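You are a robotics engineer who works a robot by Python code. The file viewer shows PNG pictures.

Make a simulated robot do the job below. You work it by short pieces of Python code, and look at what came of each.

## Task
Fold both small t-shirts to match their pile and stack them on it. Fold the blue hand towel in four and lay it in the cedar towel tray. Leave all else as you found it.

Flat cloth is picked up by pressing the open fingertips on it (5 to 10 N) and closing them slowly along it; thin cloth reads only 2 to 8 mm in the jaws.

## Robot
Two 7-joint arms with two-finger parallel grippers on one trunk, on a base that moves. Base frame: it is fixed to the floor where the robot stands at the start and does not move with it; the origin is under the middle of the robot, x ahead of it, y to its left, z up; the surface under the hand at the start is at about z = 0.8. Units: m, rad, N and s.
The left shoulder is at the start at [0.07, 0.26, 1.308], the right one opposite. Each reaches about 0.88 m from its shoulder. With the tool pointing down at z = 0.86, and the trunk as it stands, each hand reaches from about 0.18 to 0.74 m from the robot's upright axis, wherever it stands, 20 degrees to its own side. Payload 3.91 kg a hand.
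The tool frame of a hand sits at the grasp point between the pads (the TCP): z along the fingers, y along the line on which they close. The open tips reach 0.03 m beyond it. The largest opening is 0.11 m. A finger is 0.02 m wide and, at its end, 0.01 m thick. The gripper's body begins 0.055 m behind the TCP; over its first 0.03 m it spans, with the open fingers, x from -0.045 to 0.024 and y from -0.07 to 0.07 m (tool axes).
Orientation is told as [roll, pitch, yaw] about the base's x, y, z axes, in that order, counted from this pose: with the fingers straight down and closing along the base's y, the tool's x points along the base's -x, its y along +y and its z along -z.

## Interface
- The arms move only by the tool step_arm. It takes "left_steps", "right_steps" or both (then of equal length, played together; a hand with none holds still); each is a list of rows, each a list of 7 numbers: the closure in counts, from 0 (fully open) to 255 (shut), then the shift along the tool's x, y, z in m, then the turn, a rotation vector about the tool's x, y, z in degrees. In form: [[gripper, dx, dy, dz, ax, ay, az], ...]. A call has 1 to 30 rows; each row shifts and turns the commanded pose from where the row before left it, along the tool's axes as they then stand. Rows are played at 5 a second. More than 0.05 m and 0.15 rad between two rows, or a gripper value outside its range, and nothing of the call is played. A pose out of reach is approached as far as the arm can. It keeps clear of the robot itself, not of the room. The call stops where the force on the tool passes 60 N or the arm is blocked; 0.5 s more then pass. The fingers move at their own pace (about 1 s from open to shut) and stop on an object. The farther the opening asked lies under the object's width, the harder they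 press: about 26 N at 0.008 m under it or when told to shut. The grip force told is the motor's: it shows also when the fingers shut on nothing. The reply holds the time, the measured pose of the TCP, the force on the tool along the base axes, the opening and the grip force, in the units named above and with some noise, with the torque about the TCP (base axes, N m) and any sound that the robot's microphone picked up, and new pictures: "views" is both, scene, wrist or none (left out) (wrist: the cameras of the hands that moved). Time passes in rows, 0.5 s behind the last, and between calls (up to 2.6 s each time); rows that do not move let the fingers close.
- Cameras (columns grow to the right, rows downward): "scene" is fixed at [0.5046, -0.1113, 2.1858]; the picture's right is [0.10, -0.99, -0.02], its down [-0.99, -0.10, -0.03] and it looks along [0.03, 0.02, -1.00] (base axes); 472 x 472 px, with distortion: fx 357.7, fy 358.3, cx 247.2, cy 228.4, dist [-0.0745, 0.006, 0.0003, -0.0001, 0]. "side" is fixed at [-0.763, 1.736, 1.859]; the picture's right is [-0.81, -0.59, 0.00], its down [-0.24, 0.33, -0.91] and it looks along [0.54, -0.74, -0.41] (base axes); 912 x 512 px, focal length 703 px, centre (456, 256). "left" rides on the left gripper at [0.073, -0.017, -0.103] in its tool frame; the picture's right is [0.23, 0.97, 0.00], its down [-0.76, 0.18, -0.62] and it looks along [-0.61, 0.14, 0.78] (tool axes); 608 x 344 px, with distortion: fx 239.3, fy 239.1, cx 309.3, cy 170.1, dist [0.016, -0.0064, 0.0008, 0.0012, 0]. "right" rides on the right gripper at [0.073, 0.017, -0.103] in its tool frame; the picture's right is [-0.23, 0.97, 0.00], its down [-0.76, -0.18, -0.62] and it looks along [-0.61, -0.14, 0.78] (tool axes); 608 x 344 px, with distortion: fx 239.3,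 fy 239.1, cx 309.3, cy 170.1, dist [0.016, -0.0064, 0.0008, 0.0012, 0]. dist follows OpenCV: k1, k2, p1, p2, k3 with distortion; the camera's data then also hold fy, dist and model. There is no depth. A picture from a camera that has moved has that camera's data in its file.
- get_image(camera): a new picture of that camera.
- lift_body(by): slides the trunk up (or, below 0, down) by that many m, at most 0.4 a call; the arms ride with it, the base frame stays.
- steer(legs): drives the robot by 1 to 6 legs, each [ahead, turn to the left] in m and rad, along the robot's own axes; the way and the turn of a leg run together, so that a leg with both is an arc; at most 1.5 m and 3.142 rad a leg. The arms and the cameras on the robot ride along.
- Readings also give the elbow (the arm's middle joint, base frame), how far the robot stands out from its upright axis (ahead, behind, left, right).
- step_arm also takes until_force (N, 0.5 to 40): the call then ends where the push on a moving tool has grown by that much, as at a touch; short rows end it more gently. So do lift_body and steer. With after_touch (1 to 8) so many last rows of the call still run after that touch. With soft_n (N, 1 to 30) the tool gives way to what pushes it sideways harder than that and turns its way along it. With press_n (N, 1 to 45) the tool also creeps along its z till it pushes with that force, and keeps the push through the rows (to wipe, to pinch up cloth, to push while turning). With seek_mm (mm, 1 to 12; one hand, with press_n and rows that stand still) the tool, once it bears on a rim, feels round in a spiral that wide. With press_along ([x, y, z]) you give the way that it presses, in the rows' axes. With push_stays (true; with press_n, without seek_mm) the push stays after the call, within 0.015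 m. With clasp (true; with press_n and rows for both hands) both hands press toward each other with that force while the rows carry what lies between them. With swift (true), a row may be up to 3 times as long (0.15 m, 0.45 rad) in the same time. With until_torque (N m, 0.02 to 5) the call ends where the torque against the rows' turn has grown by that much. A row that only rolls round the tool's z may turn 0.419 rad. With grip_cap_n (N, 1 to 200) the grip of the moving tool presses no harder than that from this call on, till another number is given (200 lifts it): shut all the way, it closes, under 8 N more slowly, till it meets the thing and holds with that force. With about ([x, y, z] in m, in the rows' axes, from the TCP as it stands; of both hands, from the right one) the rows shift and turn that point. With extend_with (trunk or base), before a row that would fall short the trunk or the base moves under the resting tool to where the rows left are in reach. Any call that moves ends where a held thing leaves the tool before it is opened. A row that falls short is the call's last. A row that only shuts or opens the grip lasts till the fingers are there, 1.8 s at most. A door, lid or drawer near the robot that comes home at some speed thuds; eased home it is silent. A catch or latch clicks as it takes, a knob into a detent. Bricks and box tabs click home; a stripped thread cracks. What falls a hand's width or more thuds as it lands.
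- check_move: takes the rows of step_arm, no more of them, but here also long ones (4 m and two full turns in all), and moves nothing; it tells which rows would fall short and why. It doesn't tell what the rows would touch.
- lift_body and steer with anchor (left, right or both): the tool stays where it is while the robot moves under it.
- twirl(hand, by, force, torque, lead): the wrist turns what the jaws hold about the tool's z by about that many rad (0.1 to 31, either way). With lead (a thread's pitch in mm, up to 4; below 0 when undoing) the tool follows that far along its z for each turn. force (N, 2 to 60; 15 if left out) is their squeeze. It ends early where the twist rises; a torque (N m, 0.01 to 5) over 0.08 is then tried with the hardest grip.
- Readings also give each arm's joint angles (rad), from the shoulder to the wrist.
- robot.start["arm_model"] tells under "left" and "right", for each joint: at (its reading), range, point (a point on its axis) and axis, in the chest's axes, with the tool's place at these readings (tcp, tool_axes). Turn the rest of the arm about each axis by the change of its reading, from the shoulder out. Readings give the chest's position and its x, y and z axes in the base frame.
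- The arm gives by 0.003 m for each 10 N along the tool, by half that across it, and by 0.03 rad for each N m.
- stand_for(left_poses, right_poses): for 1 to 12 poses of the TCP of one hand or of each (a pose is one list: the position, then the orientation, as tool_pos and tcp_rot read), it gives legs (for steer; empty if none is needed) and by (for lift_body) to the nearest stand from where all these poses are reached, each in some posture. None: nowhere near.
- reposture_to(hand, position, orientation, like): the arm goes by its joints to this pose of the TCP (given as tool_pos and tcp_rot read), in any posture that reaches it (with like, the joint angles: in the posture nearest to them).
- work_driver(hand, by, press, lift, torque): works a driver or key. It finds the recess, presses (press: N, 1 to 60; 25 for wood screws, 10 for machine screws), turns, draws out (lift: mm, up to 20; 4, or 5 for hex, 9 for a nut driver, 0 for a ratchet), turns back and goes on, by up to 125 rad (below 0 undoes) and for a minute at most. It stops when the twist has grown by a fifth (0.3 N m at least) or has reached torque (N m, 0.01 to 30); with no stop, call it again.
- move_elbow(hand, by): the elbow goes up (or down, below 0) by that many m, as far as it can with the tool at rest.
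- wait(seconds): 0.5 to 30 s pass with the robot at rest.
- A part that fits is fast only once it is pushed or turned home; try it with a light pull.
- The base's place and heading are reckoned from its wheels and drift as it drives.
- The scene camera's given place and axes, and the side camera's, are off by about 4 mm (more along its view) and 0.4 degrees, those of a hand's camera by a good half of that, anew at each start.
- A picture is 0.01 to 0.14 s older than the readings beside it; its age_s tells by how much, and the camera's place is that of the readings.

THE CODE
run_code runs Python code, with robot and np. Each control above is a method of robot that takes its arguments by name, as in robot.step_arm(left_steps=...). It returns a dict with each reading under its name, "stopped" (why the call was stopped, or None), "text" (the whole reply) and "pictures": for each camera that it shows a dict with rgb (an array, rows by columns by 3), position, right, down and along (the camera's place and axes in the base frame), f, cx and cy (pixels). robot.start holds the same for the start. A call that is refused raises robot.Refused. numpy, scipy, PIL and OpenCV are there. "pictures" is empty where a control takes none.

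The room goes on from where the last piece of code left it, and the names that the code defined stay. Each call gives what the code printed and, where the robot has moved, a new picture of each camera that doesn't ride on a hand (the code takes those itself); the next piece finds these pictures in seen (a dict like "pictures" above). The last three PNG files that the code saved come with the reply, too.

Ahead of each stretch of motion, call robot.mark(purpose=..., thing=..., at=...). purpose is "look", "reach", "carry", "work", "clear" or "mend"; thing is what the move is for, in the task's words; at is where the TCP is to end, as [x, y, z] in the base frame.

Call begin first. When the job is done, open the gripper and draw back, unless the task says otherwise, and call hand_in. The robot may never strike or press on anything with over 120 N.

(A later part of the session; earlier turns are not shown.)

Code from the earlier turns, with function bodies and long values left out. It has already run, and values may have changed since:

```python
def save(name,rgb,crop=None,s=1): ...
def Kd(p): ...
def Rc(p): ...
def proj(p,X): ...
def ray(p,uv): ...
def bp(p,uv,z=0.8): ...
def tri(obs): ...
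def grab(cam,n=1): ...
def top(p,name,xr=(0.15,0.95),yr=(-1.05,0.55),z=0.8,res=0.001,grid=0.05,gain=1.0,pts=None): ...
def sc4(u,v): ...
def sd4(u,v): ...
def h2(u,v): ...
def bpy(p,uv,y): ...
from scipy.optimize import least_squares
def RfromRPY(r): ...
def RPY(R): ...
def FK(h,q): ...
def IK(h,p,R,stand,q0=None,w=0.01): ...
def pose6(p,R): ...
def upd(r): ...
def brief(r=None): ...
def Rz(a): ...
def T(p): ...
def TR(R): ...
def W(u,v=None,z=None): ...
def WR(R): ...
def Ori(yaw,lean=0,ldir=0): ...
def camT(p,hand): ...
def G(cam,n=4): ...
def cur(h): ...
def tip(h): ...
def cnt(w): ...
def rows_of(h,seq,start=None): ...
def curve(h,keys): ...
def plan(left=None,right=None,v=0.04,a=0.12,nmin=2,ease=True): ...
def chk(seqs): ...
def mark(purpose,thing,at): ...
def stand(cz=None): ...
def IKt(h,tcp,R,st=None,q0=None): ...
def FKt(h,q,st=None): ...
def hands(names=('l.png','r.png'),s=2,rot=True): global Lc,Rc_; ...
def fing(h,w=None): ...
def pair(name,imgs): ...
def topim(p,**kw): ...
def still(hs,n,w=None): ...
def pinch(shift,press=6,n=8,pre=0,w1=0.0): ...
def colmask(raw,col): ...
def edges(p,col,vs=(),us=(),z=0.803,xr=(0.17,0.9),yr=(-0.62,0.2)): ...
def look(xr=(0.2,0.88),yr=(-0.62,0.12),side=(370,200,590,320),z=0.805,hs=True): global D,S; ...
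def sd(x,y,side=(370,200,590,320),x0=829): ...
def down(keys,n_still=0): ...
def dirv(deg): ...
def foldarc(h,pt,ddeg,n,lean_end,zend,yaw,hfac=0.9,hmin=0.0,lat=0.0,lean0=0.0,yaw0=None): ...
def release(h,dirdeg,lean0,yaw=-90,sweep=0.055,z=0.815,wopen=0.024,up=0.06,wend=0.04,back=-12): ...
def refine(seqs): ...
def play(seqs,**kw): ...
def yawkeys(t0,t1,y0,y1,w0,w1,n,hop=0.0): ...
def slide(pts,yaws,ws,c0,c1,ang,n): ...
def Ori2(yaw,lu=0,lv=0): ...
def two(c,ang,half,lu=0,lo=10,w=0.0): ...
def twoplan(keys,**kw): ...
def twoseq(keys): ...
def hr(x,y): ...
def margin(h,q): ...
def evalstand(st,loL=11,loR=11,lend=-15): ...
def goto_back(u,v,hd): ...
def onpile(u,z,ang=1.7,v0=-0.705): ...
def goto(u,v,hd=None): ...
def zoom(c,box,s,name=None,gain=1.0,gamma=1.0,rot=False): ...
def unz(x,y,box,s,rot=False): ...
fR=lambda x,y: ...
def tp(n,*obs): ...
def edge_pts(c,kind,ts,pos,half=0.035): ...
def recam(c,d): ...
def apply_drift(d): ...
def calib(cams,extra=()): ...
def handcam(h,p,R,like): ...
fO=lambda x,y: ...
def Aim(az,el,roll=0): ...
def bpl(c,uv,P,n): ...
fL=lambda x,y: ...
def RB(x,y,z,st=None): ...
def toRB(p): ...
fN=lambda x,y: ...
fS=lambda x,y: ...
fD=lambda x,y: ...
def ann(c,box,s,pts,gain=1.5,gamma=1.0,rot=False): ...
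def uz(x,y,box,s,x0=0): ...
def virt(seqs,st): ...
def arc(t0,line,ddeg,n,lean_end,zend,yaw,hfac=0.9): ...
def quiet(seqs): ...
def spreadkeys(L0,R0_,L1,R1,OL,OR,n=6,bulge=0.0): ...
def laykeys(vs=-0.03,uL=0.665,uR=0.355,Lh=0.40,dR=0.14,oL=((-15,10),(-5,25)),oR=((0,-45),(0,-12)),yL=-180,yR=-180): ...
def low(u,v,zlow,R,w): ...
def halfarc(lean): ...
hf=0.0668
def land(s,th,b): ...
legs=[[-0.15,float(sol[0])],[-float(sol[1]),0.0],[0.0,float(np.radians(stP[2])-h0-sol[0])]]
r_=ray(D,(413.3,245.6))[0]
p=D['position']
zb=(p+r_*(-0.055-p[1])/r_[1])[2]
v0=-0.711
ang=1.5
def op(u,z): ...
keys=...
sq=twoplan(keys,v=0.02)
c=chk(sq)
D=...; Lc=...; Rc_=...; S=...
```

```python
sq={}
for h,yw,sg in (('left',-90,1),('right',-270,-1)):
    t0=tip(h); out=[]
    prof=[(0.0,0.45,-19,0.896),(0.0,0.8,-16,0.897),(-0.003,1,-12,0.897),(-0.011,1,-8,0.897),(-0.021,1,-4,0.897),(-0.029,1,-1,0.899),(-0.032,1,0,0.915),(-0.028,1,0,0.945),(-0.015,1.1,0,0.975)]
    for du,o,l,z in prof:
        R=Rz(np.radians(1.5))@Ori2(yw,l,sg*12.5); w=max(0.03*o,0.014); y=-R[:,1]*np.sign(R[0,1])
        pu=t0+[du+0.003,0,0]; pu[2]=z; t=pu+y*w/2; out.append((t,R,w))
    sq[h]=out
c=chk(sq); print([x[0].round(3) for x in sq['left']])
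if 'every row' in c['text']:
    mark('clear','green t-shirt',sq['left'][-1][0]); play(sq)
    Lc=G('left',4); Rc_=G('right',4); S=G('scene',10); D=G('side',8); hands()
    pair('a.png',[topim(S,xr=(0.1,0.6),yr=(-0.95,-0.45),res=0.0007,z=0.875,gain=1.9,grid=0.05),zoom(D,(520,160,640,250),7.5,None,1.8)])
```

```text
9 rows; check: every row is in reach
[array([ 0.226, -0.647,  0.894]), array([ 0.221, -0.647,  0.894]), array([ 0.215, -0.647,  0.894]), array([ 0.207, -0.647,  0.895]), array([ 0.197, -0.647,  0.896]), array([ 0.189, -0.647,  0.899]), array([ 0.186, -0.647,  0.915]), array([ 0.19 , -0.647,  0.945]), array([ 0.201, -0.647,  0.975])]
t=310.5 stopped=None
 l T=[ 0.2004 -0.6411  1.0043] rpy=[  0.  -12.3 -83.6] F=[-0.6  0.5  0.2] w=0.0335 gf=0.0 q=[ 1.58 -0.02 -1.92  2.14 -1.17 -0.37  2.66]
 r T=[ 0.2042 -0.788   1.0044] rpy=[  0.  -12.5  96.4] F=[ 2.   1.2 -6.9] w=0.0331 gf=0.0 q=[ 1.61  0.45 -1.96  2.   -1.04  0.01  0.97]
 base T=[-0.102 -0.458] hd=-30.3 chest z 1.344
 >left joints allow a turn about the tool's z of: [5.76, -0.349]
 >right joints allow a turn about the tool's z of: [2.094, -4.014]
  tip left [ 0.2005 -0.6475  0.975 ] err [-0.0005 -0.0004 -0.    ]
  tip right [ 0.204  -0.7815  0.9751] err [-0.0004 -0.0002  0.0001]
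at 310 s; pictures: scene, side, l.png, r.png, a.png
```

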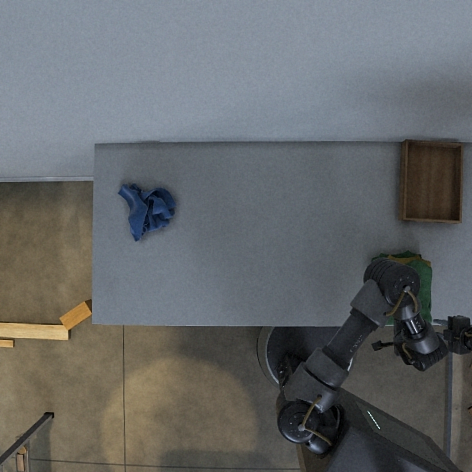

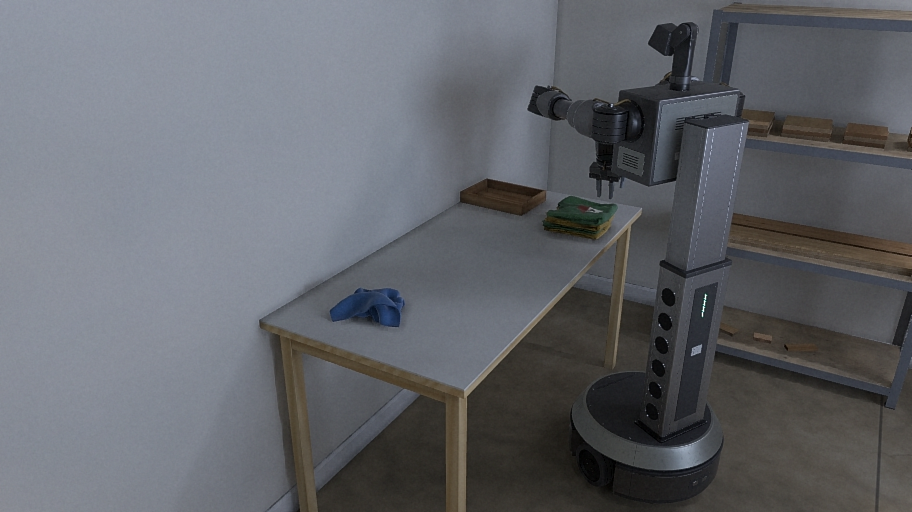

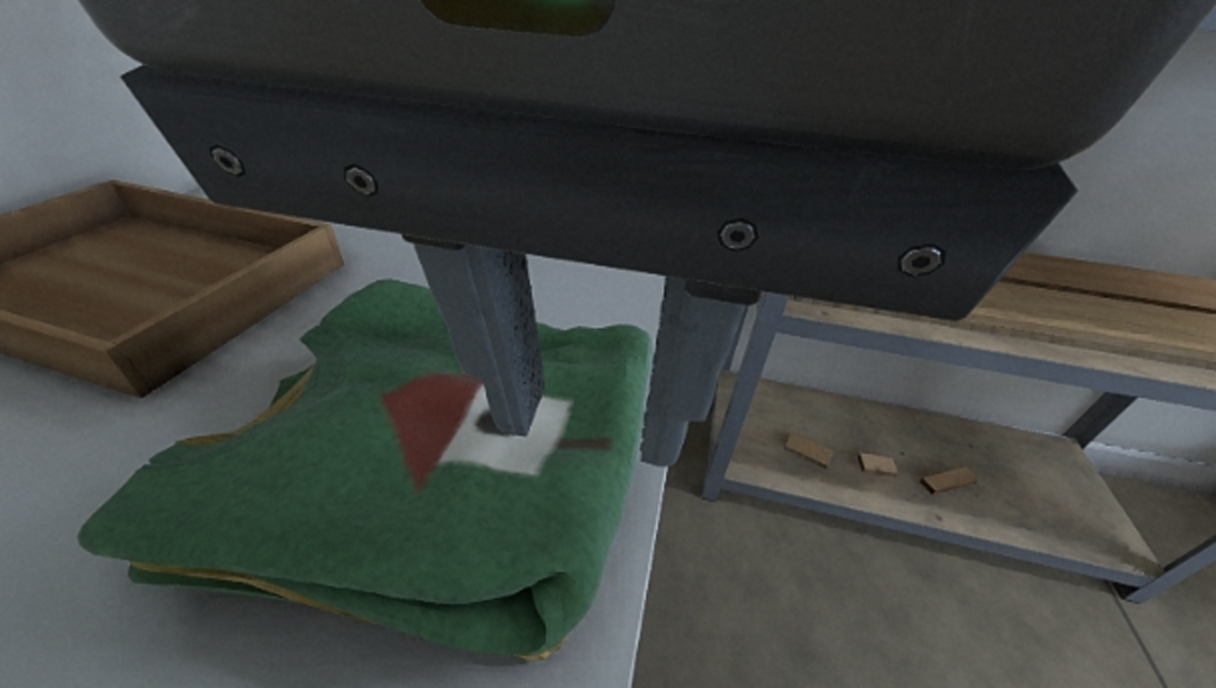

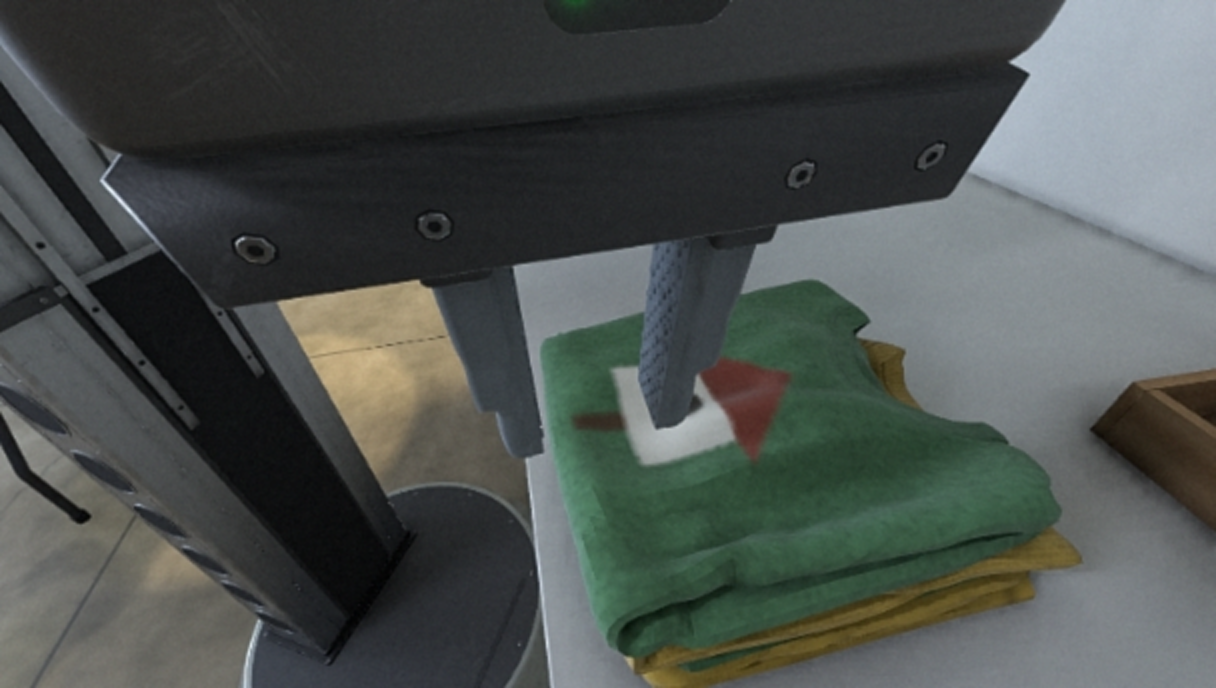

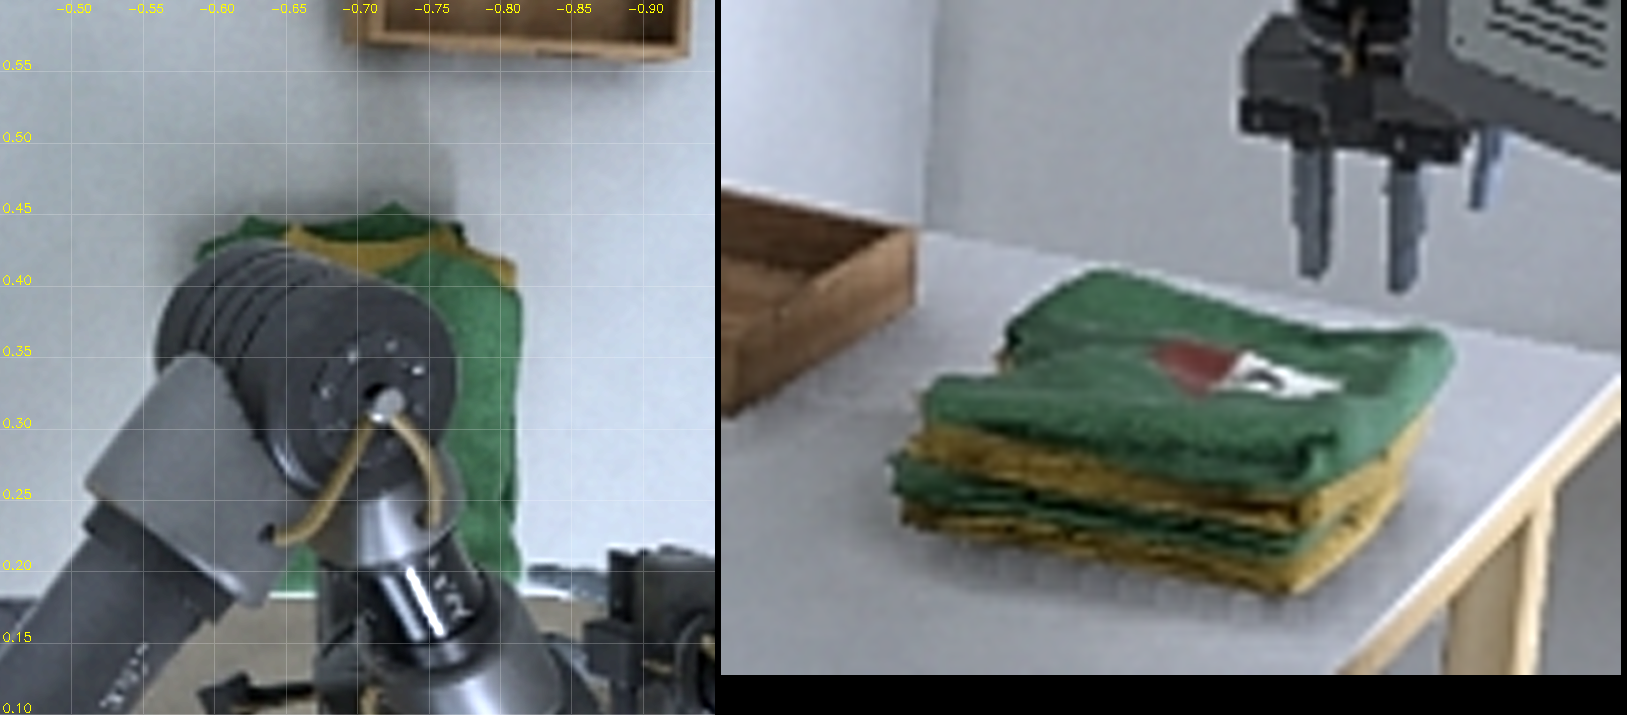

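```python
a=tp('apex',(Lc,hr(383,397)),(Rc_,hr(790,375))); b=tp('pole end',(Lc,hr(610,443)),(Rc_,hr(574,421)))
def Dz(x,y): return uz(x,y,(520,160),7.5,721)
tp('pile near-left bottom',(Lc,hr(530,660)),(D,Dz(1280,592)))
tp('green near-left',(Lc,hr(545,650)),(D,Dz(1305,490)))
tp('green far-left',(Lc,hr(82,535)),(D,Dz(925,400)))
tp('pile green far-left',(Lc,hr(130,578)),(D,Dz(890,470)))
pair('a.png',[topim(Lc,xr=(0.14,0.5),yr=(-0.86,-0.56),res=0.0005,z=0.892,gain=1.8,grid=0.02),topim(Rc_,xr=(0.14,0.5),yr=(-0.86,-0.56),res=0.0005,z=0.892,gain=1.8,grid=0.02)])
pair('l.png',[zoom(Lc,(30,130,350,344),2.8,None,2.0,rot=True),zoom(Rc_,(250,130,570,344),2.8,None,2.0,rot=True)])
print(Lc['position'],Rc_['position'])
```

```text
apex [ 0.331 -0.701  0.895] [[0.4, 0.2], [0.3, -0.2]]
pole end [ 0.203 -0.705  0.895] [[-0.1, -0.0], [-0.1, 0.0]]
pile near-left bottom [ 0.218 -0.629  0.806] [[-3.1, 0.1], [-0.8, -0.1]]
green near-left [ 0.205 -0.616  0.869] [[-3.2, 0.1], [-0.7, -0.1]]
green far-left [ 0.406 -0.6    0.886] [[-2.1, -1.3], [-0.3, -0.4]]
pile green far-left [ 0.421 -0.602  0.84 ] [[2.7, 1.4], [0.4, 0.5]]
[ 0.17954495 -0.54756885  1.0895    ] [ 0.18865984 -0.88183371  1.0895    ]
at 310 s; pictures: a.png, l.png
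```

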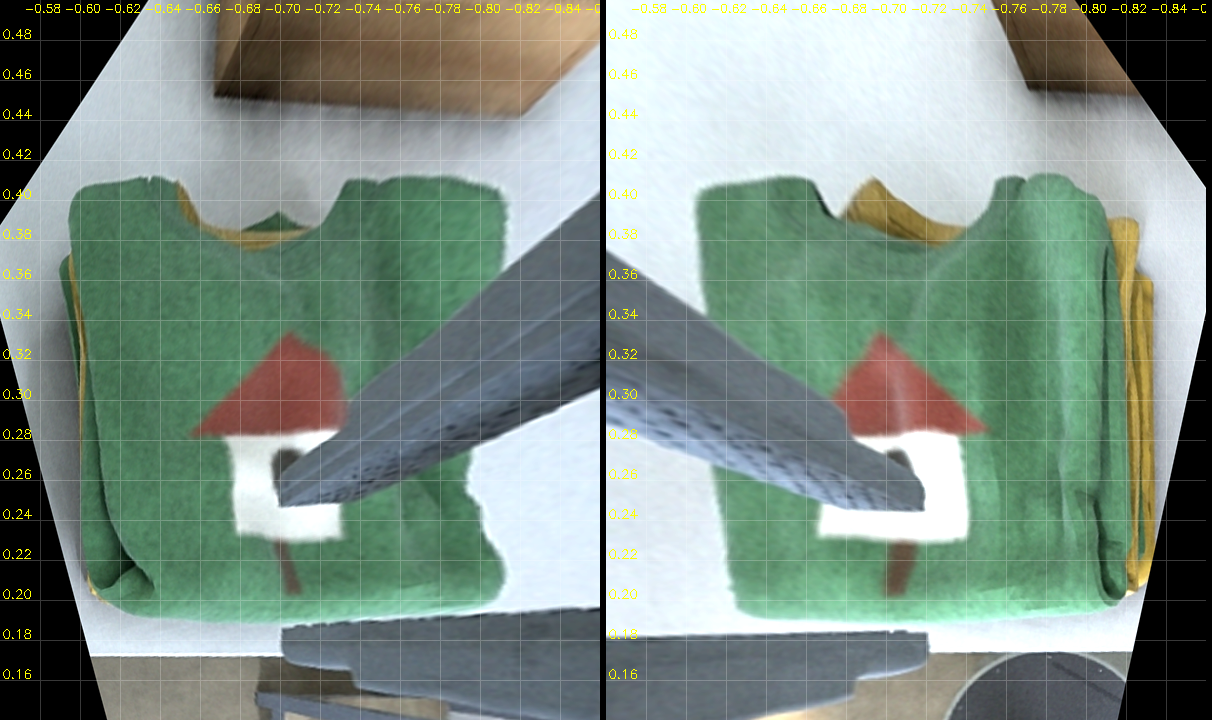

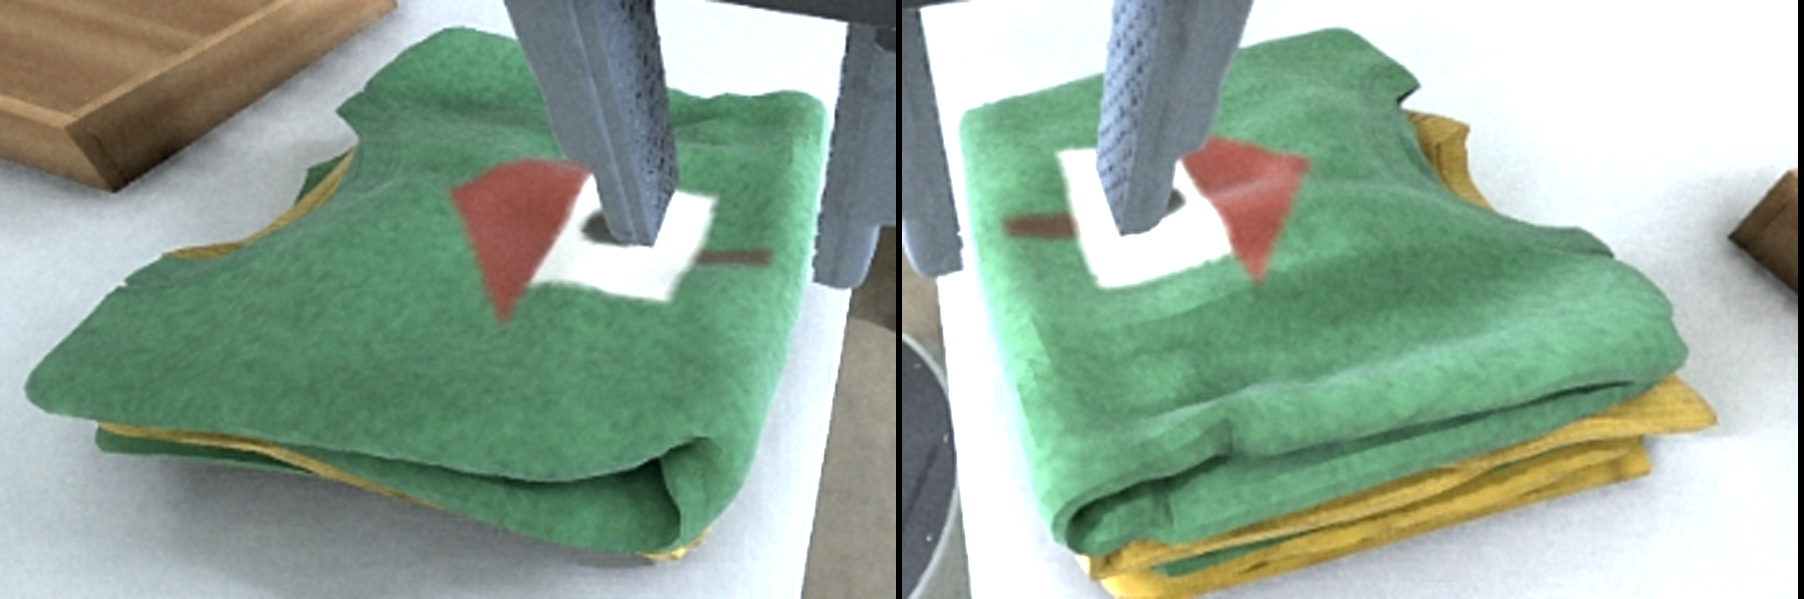

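```python
w=0.033; off=w/2+0.01
def fk(uf,z): return (op(uf-off,z),1.5,0.067,0,12.5,w)
sq1=twoplan([fk(0.186,0.93),fk(0.183,0.872)],v=0.025); 
k2=[fk(0.195,0.871),fk(0.209,0.871)]
print(quiet(twoseq([fk(0.186,0.93),fk(0.183,0.872)]+k2+[fk(0.195,0.875),fk(0.19,0.95)])))
c=chk(sq1)
if 'every row' in c['text']:
    mark('mend','green t-shirt',fk(0.209,0.871)[0])
    sq=twoplan([fk(0.186,0.93),fk(0.183,0.872)],v=0.025); s2=twoseq([fk(0.189,0.871),fk(0.196,0.871),fk(0.202,0.871),fk(0.207,0.871),fk(0.209,0.871)])
    play({h:sq[h]+s2[h] for h in sq})
    Lc=G('left',4); Rc_=G('right',4); S=G('scene',10); D=G('side',8); hands()
    pair('a.png',[topim(S,xr=(0.1,0.6),yr=(-0.95,-0.45),res=0.0007,z=0.875,gain=1.9,grid=0.05),zoom(D,(520,160,640,250),7.5,None,1.8)])
```

```text
every row is in reach
7 rows; check: every row is in reach
t=313.3 stopped=None
 l T=[ 0.1813 -0.6417  0.9002] rpy=[  0.  -12.3 -83.6] F=[-0.9  0.3  0.5] w=0.0335 gf=0.1 q=[ 1.35 -0.06 -2.07  1.95 -1.04 -0.55  2.47]
 r T=[ 0.1846 -0.7877  0.8998] rpy=[  0.  -12.5  96.4] F=[ 2.   1.3 -6.5] w=0.0331 gf=0.2 q=[ 1.4   0.44 -2.04  1.87 -0.92 -0.15  0.81]
 base T=[-0.102 -0.458] hd=-30.3 chest z 1.345
 >left joints allow a turn about the tool's z of: [5.585, -0.524]
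 >right joints allow a turn about the tool's z of: [2.269, -3.84]
  tip left [ 0.1814 -0.6481  0.8709] err [ 0.0007 -0.0005 -0.0001]
  tip right [ 0.1845 -0.7812  0.8705] err [ 0.0002  0.0003 -0.0005]
at 313 s; pictures: scene, side, l.png, r.png, a.png
```

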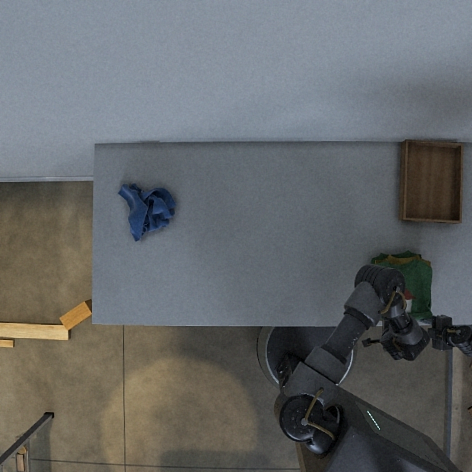

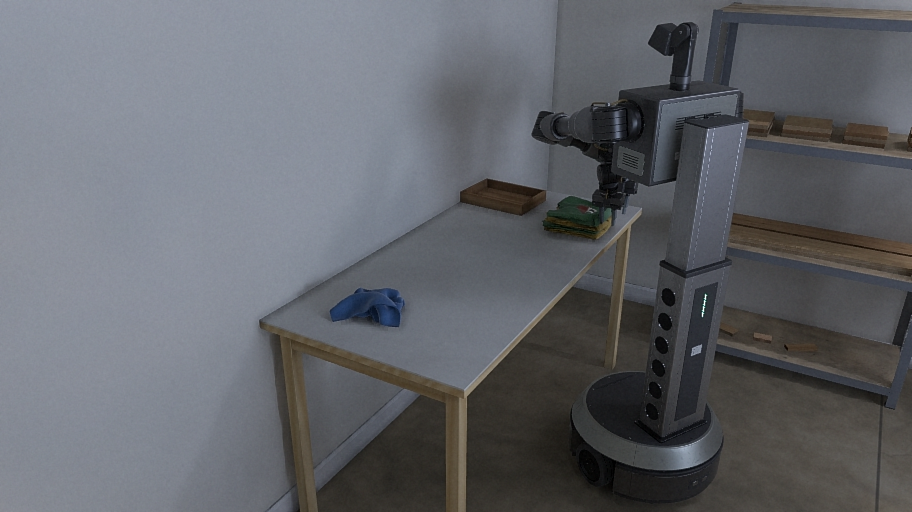

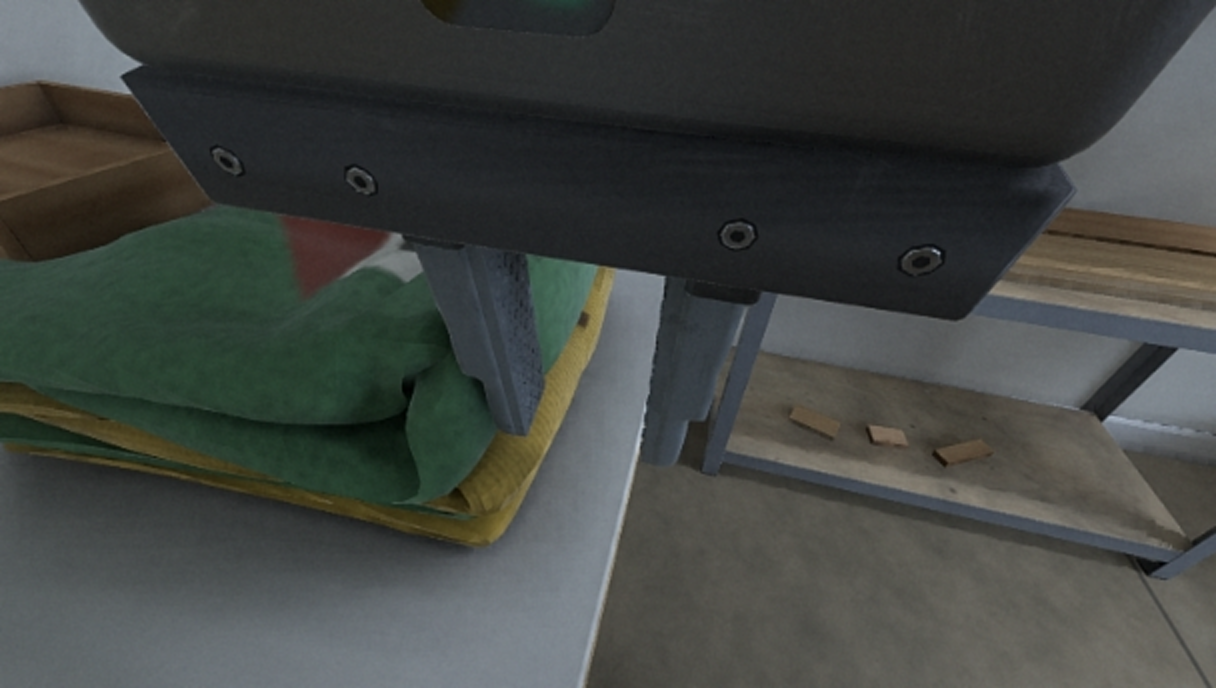

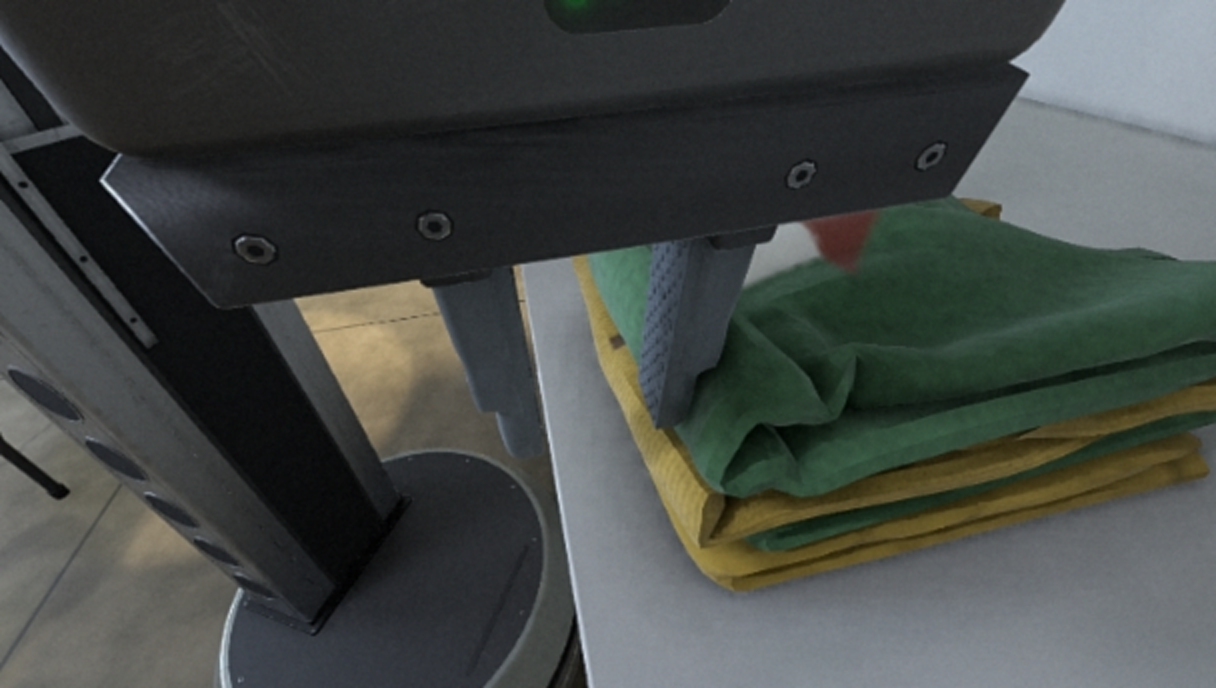

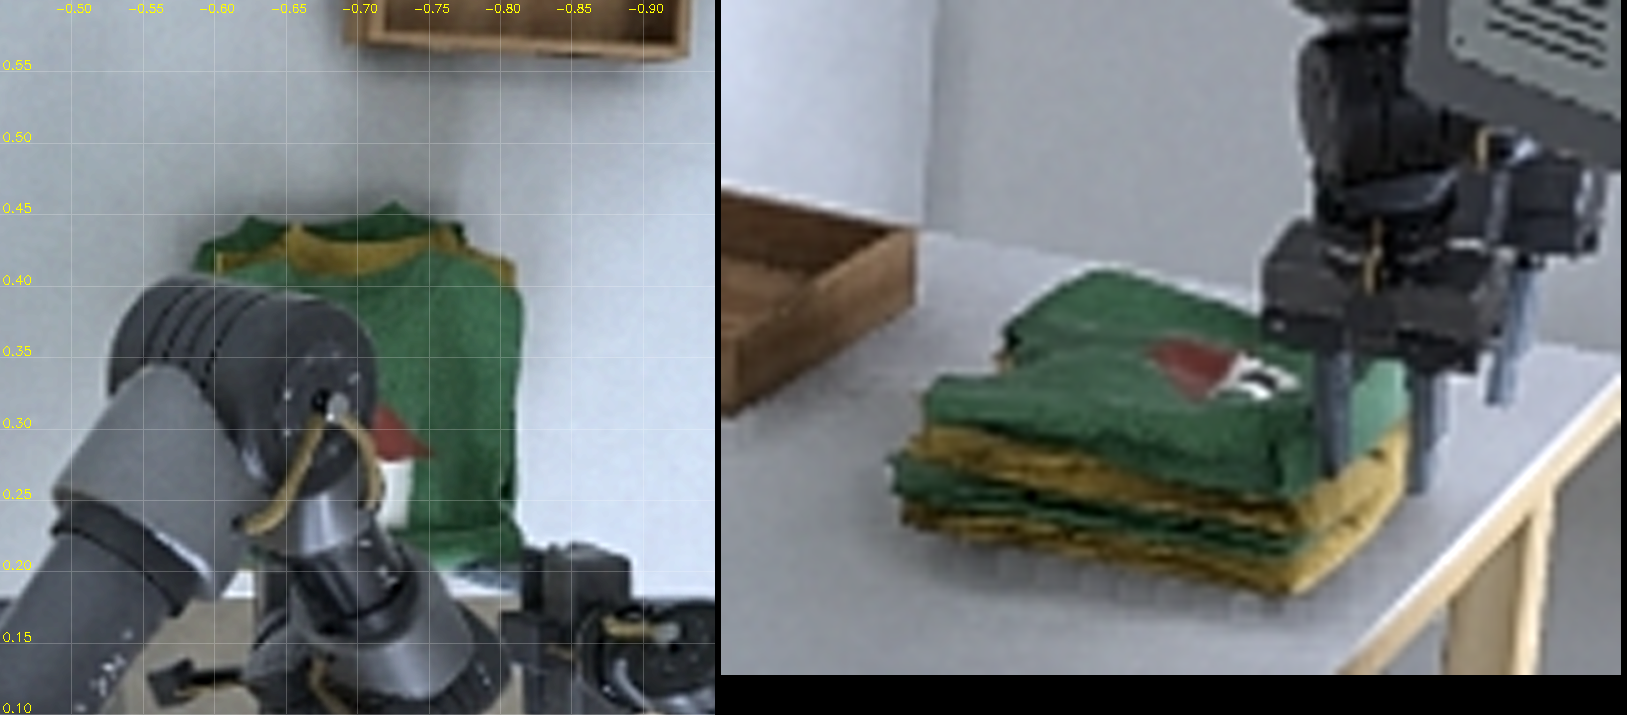

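```python
sq=twoplan([fk(0.192,0.872),fk(0.184,0.89),fk(0.186,0.95),fk(0.215,0.985)],v=0.03); c=chk(sq)
if 'every row' in c['text']:
    mark('clear','green t-shirt',fk(0.215,0.985)[0]); play(sq)
    Lc=G('left',4); Rc_=G('right',4); S=G('scene',10); D=G('side',8)
    pair('l.png',[zoom(Lc,(30,130,350,344),2.8,None,2.0,rot=True),zoom(Rc_,(250,130,570,344),2.8,None,2.0,rot=True)])
    pair('r.png',[topim(Lc,xr=(0.14,0.5),yr=(-0.86,-0.56),res=0.0005,z=0.892,gain=1.8,grid=0.02),topim(Rc_,xr=(0.14,0.5),yr=(-0.86,-0.56),res=0.0005,z=0.892,gain=1.8,grid=0.02)])
    pair('a.png',[topim(S,xr=(0.42,0.78),yr=(0.08,0.44),res=0.0005,z=0.83,gain=2.2,grid=0.05),zoom(D,(520,160,640,250),7.5,None,1.8)])
```

```text
7 rows; check: every row is in reach
t=315.8 stopped=None
 l T=[ 0.1866 -0.6399  1.0134] rpy=[  0.  -12.8 -83.1] F=[-0.5  0.6  0.4] w=0.0335 gf=0.1 q=[ 1.6  -0.05 -1.9   2.18 -1.2  -0.37  2.74]
 r T=[ 0.1906 -0.7876  1.0147] rpy=[  0.  -12.5  96.4] F=[ 2.   0.9 -6.5] w=0.0331 gf=0.1 q=[ 1.64  0.48 -1.95  2.07 -1.05  0.    1.01]
 base T=[-0.102 -0.458] hd=-30.3 chest z 1.343
 >left joints allow a turn about the tool's z of: [5.76, -0.175]
 >right joints allow a turn about the tool's z of: [1.92, -4.014]
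  tip left [ 0.1868 -0.6466  0.9841] err [ 0.0001  0.0009 -0.0009]
  tip right [ 0.1904 -0.7812  0.9854] err [0.0002 0.0003 0.0004]
at 316 s; pictures: scene, side, l.png, r.png, a.png
```

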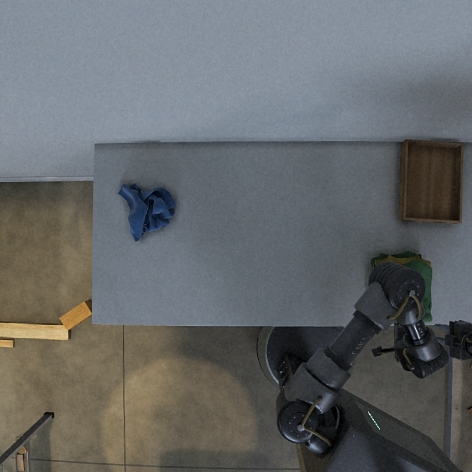

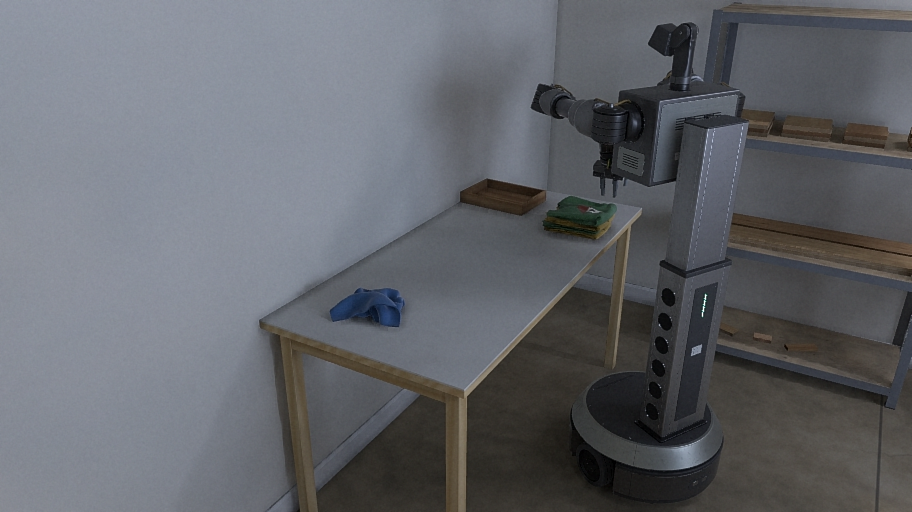

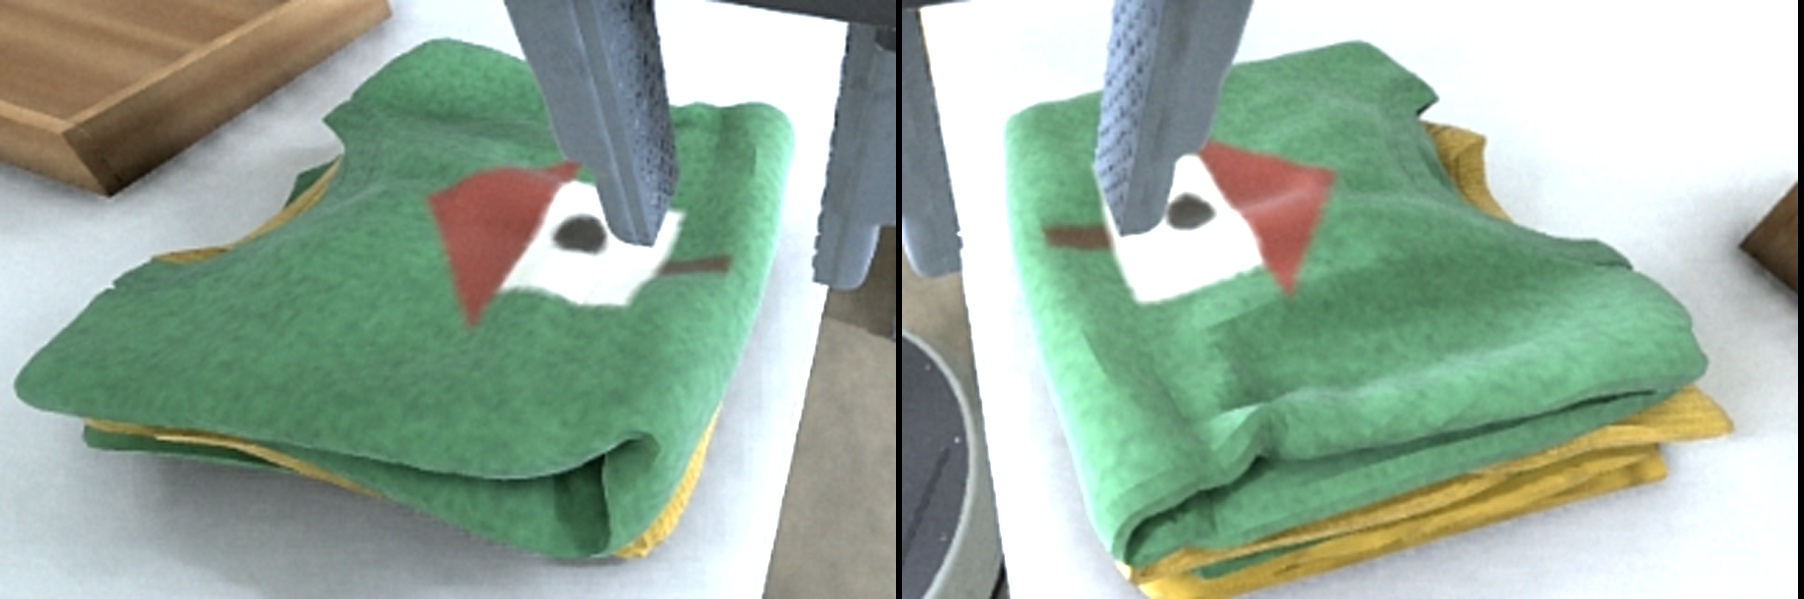

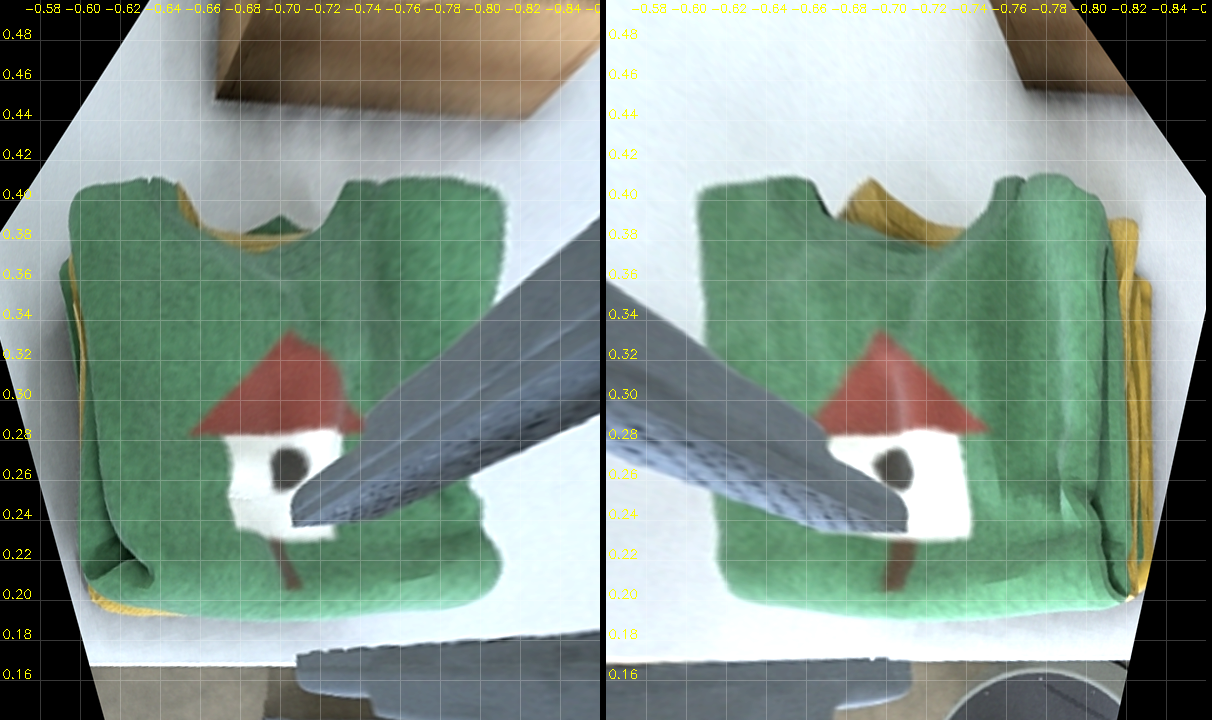

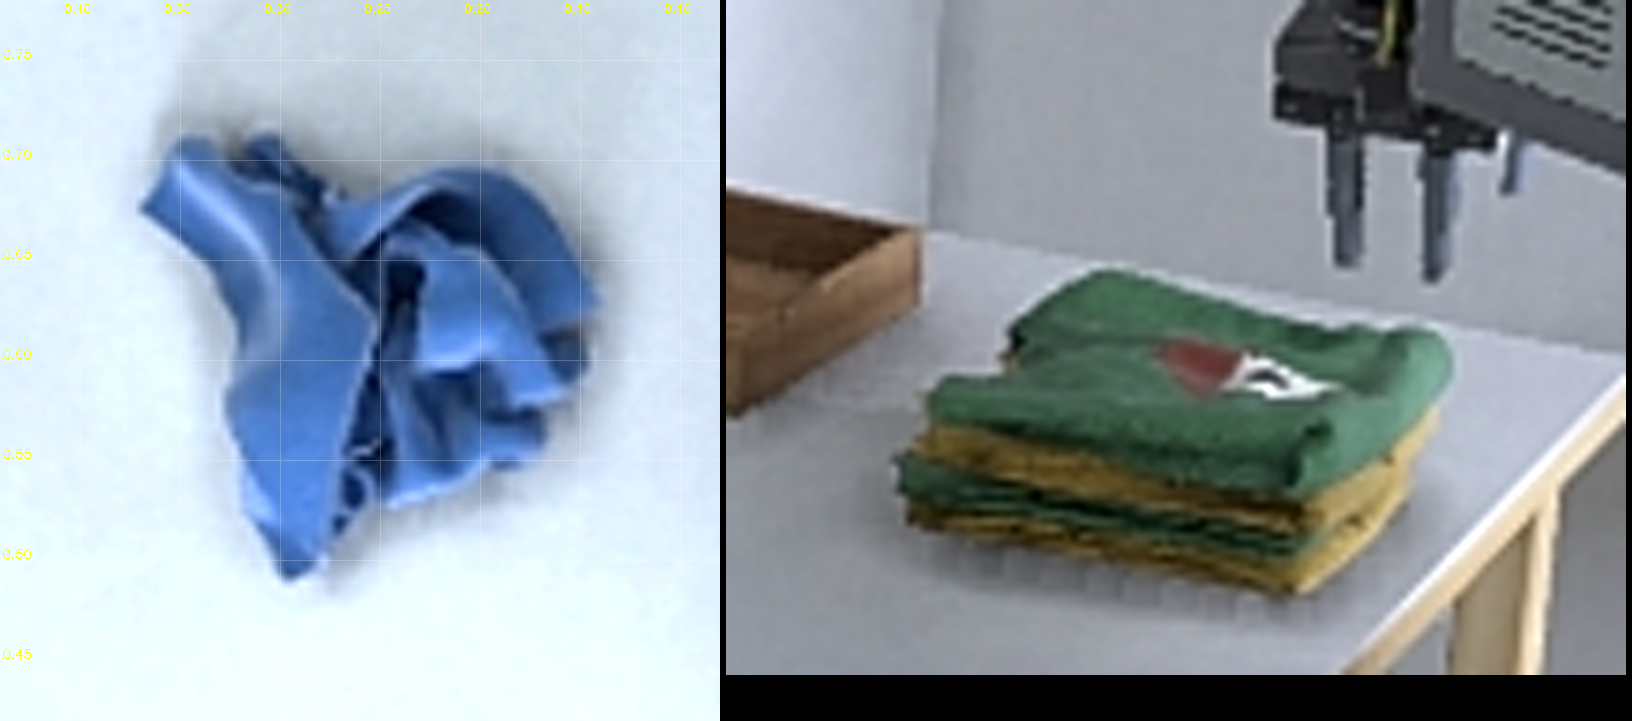

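```python
S=G('scene',24); D=G('side',16)
pair('a.png',[topim(S,xr=(0.45,0.75),yr=(0.10,0.40),res=0.00033,z=0.83,gain=1.9,grid=0.05)])
zoom(D,(322,278,414,334),15,'l.png',gain=2.1,gamma=0.85);
```

```text
at 316 s; pictures: a.png, l.png
```

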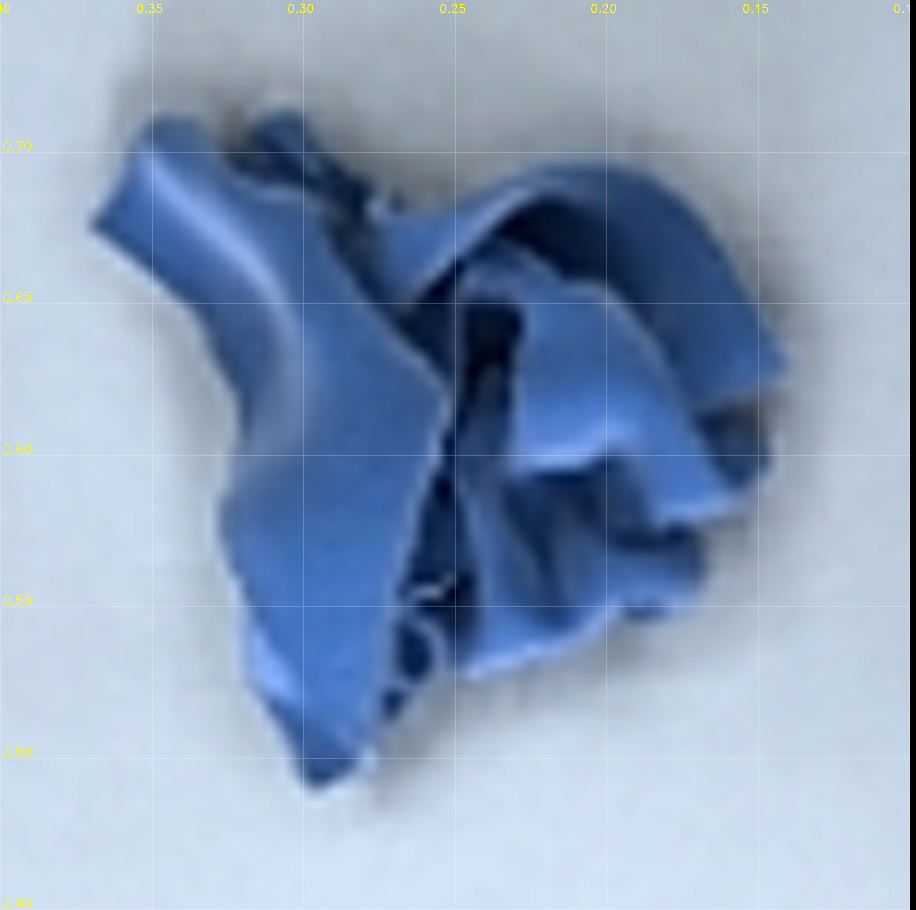

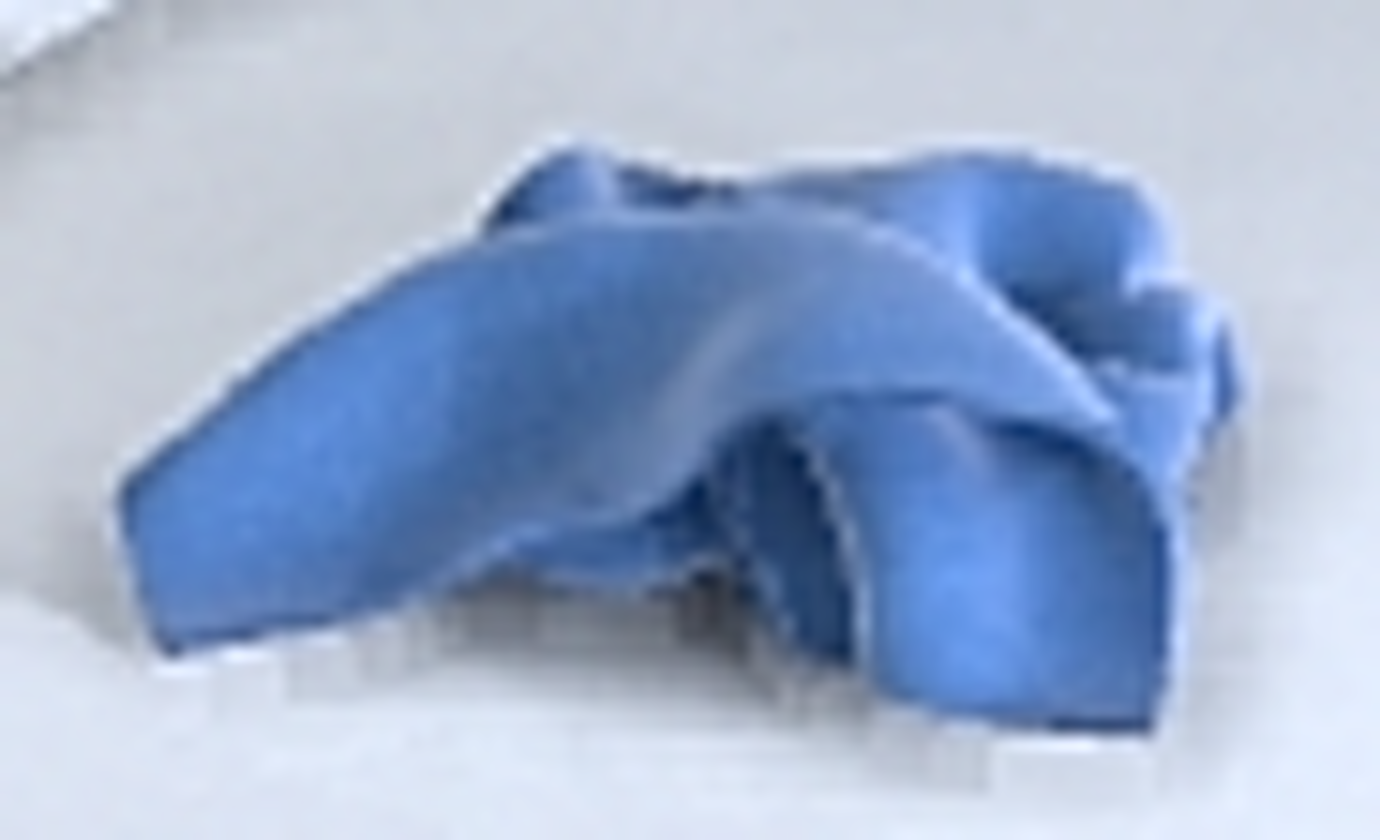

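```python
s0=stand(); h0=np.radians(s0[2]); tg=np.array([0.10,0.045]); hE=np.radians(18); sa=0.22
def land2(h1,b):
    p=np.array(s0[:2])+b*np.array([np.cos(h1),np.sin(h1)]); th=hE-h1
    return p+sa/th*np.array([np.sin(hE)-np.sin(h1),-np.cos(hE)+np.cos(h1)])
sol=least_squares(lambda x:land2(*x)-tg,[1.3,0.36]).x; print(np.degrees(sol[0]),sol[1])
legs=[[0,float(sol[0]-h0)],[float(sol[1]),0],[sa,float(hE-sol[0])]]
mark('reach','blue hand towel',(0.66,0.35,0.81))
r=upd(robot.steer(legs=legs)); brief(r)
Lc=G('left',4); Rc_=G('right',4); S=G('scene',10); D=G('side',8); d=calib([Lc,Rc_]); hands(); print(tip('left'),tip('right'))
```

```text
79.54776404382775 0.3511199060350058
t=326.0 stopped=None
 l T=[0.4427 0.1131 1.0139] rpy=[  0.  -12.8 -36.5] F=[-0.3 -0.2  0.1] w=0.0335 gf=0.0 q=[ 1.6  -0.05 -1.89  2.18 -1.2  -0.37  2.74]
 r T=[0.5529 0.0146 1.0143] rpy=[-1.00e-01 -1.24e+01  1.43e+02] F=[ 0.3  2.4 -6.6] w=0.0331 gf=0.1 q=[ 1.64  0.48 -1.95  2.07 -1.05  0.    1.  ]
 base T=[0.117 0.026] hd=16.0 chest z 1.343
drift [-0.0089  0.0183] -0.16 1 13 0.0023
[0.44767117 0.10872198 0.98464285] [0.5482028  0.01898565 0.98499718]
at 326 s; pictures: scene, side, l.png, r.png
```

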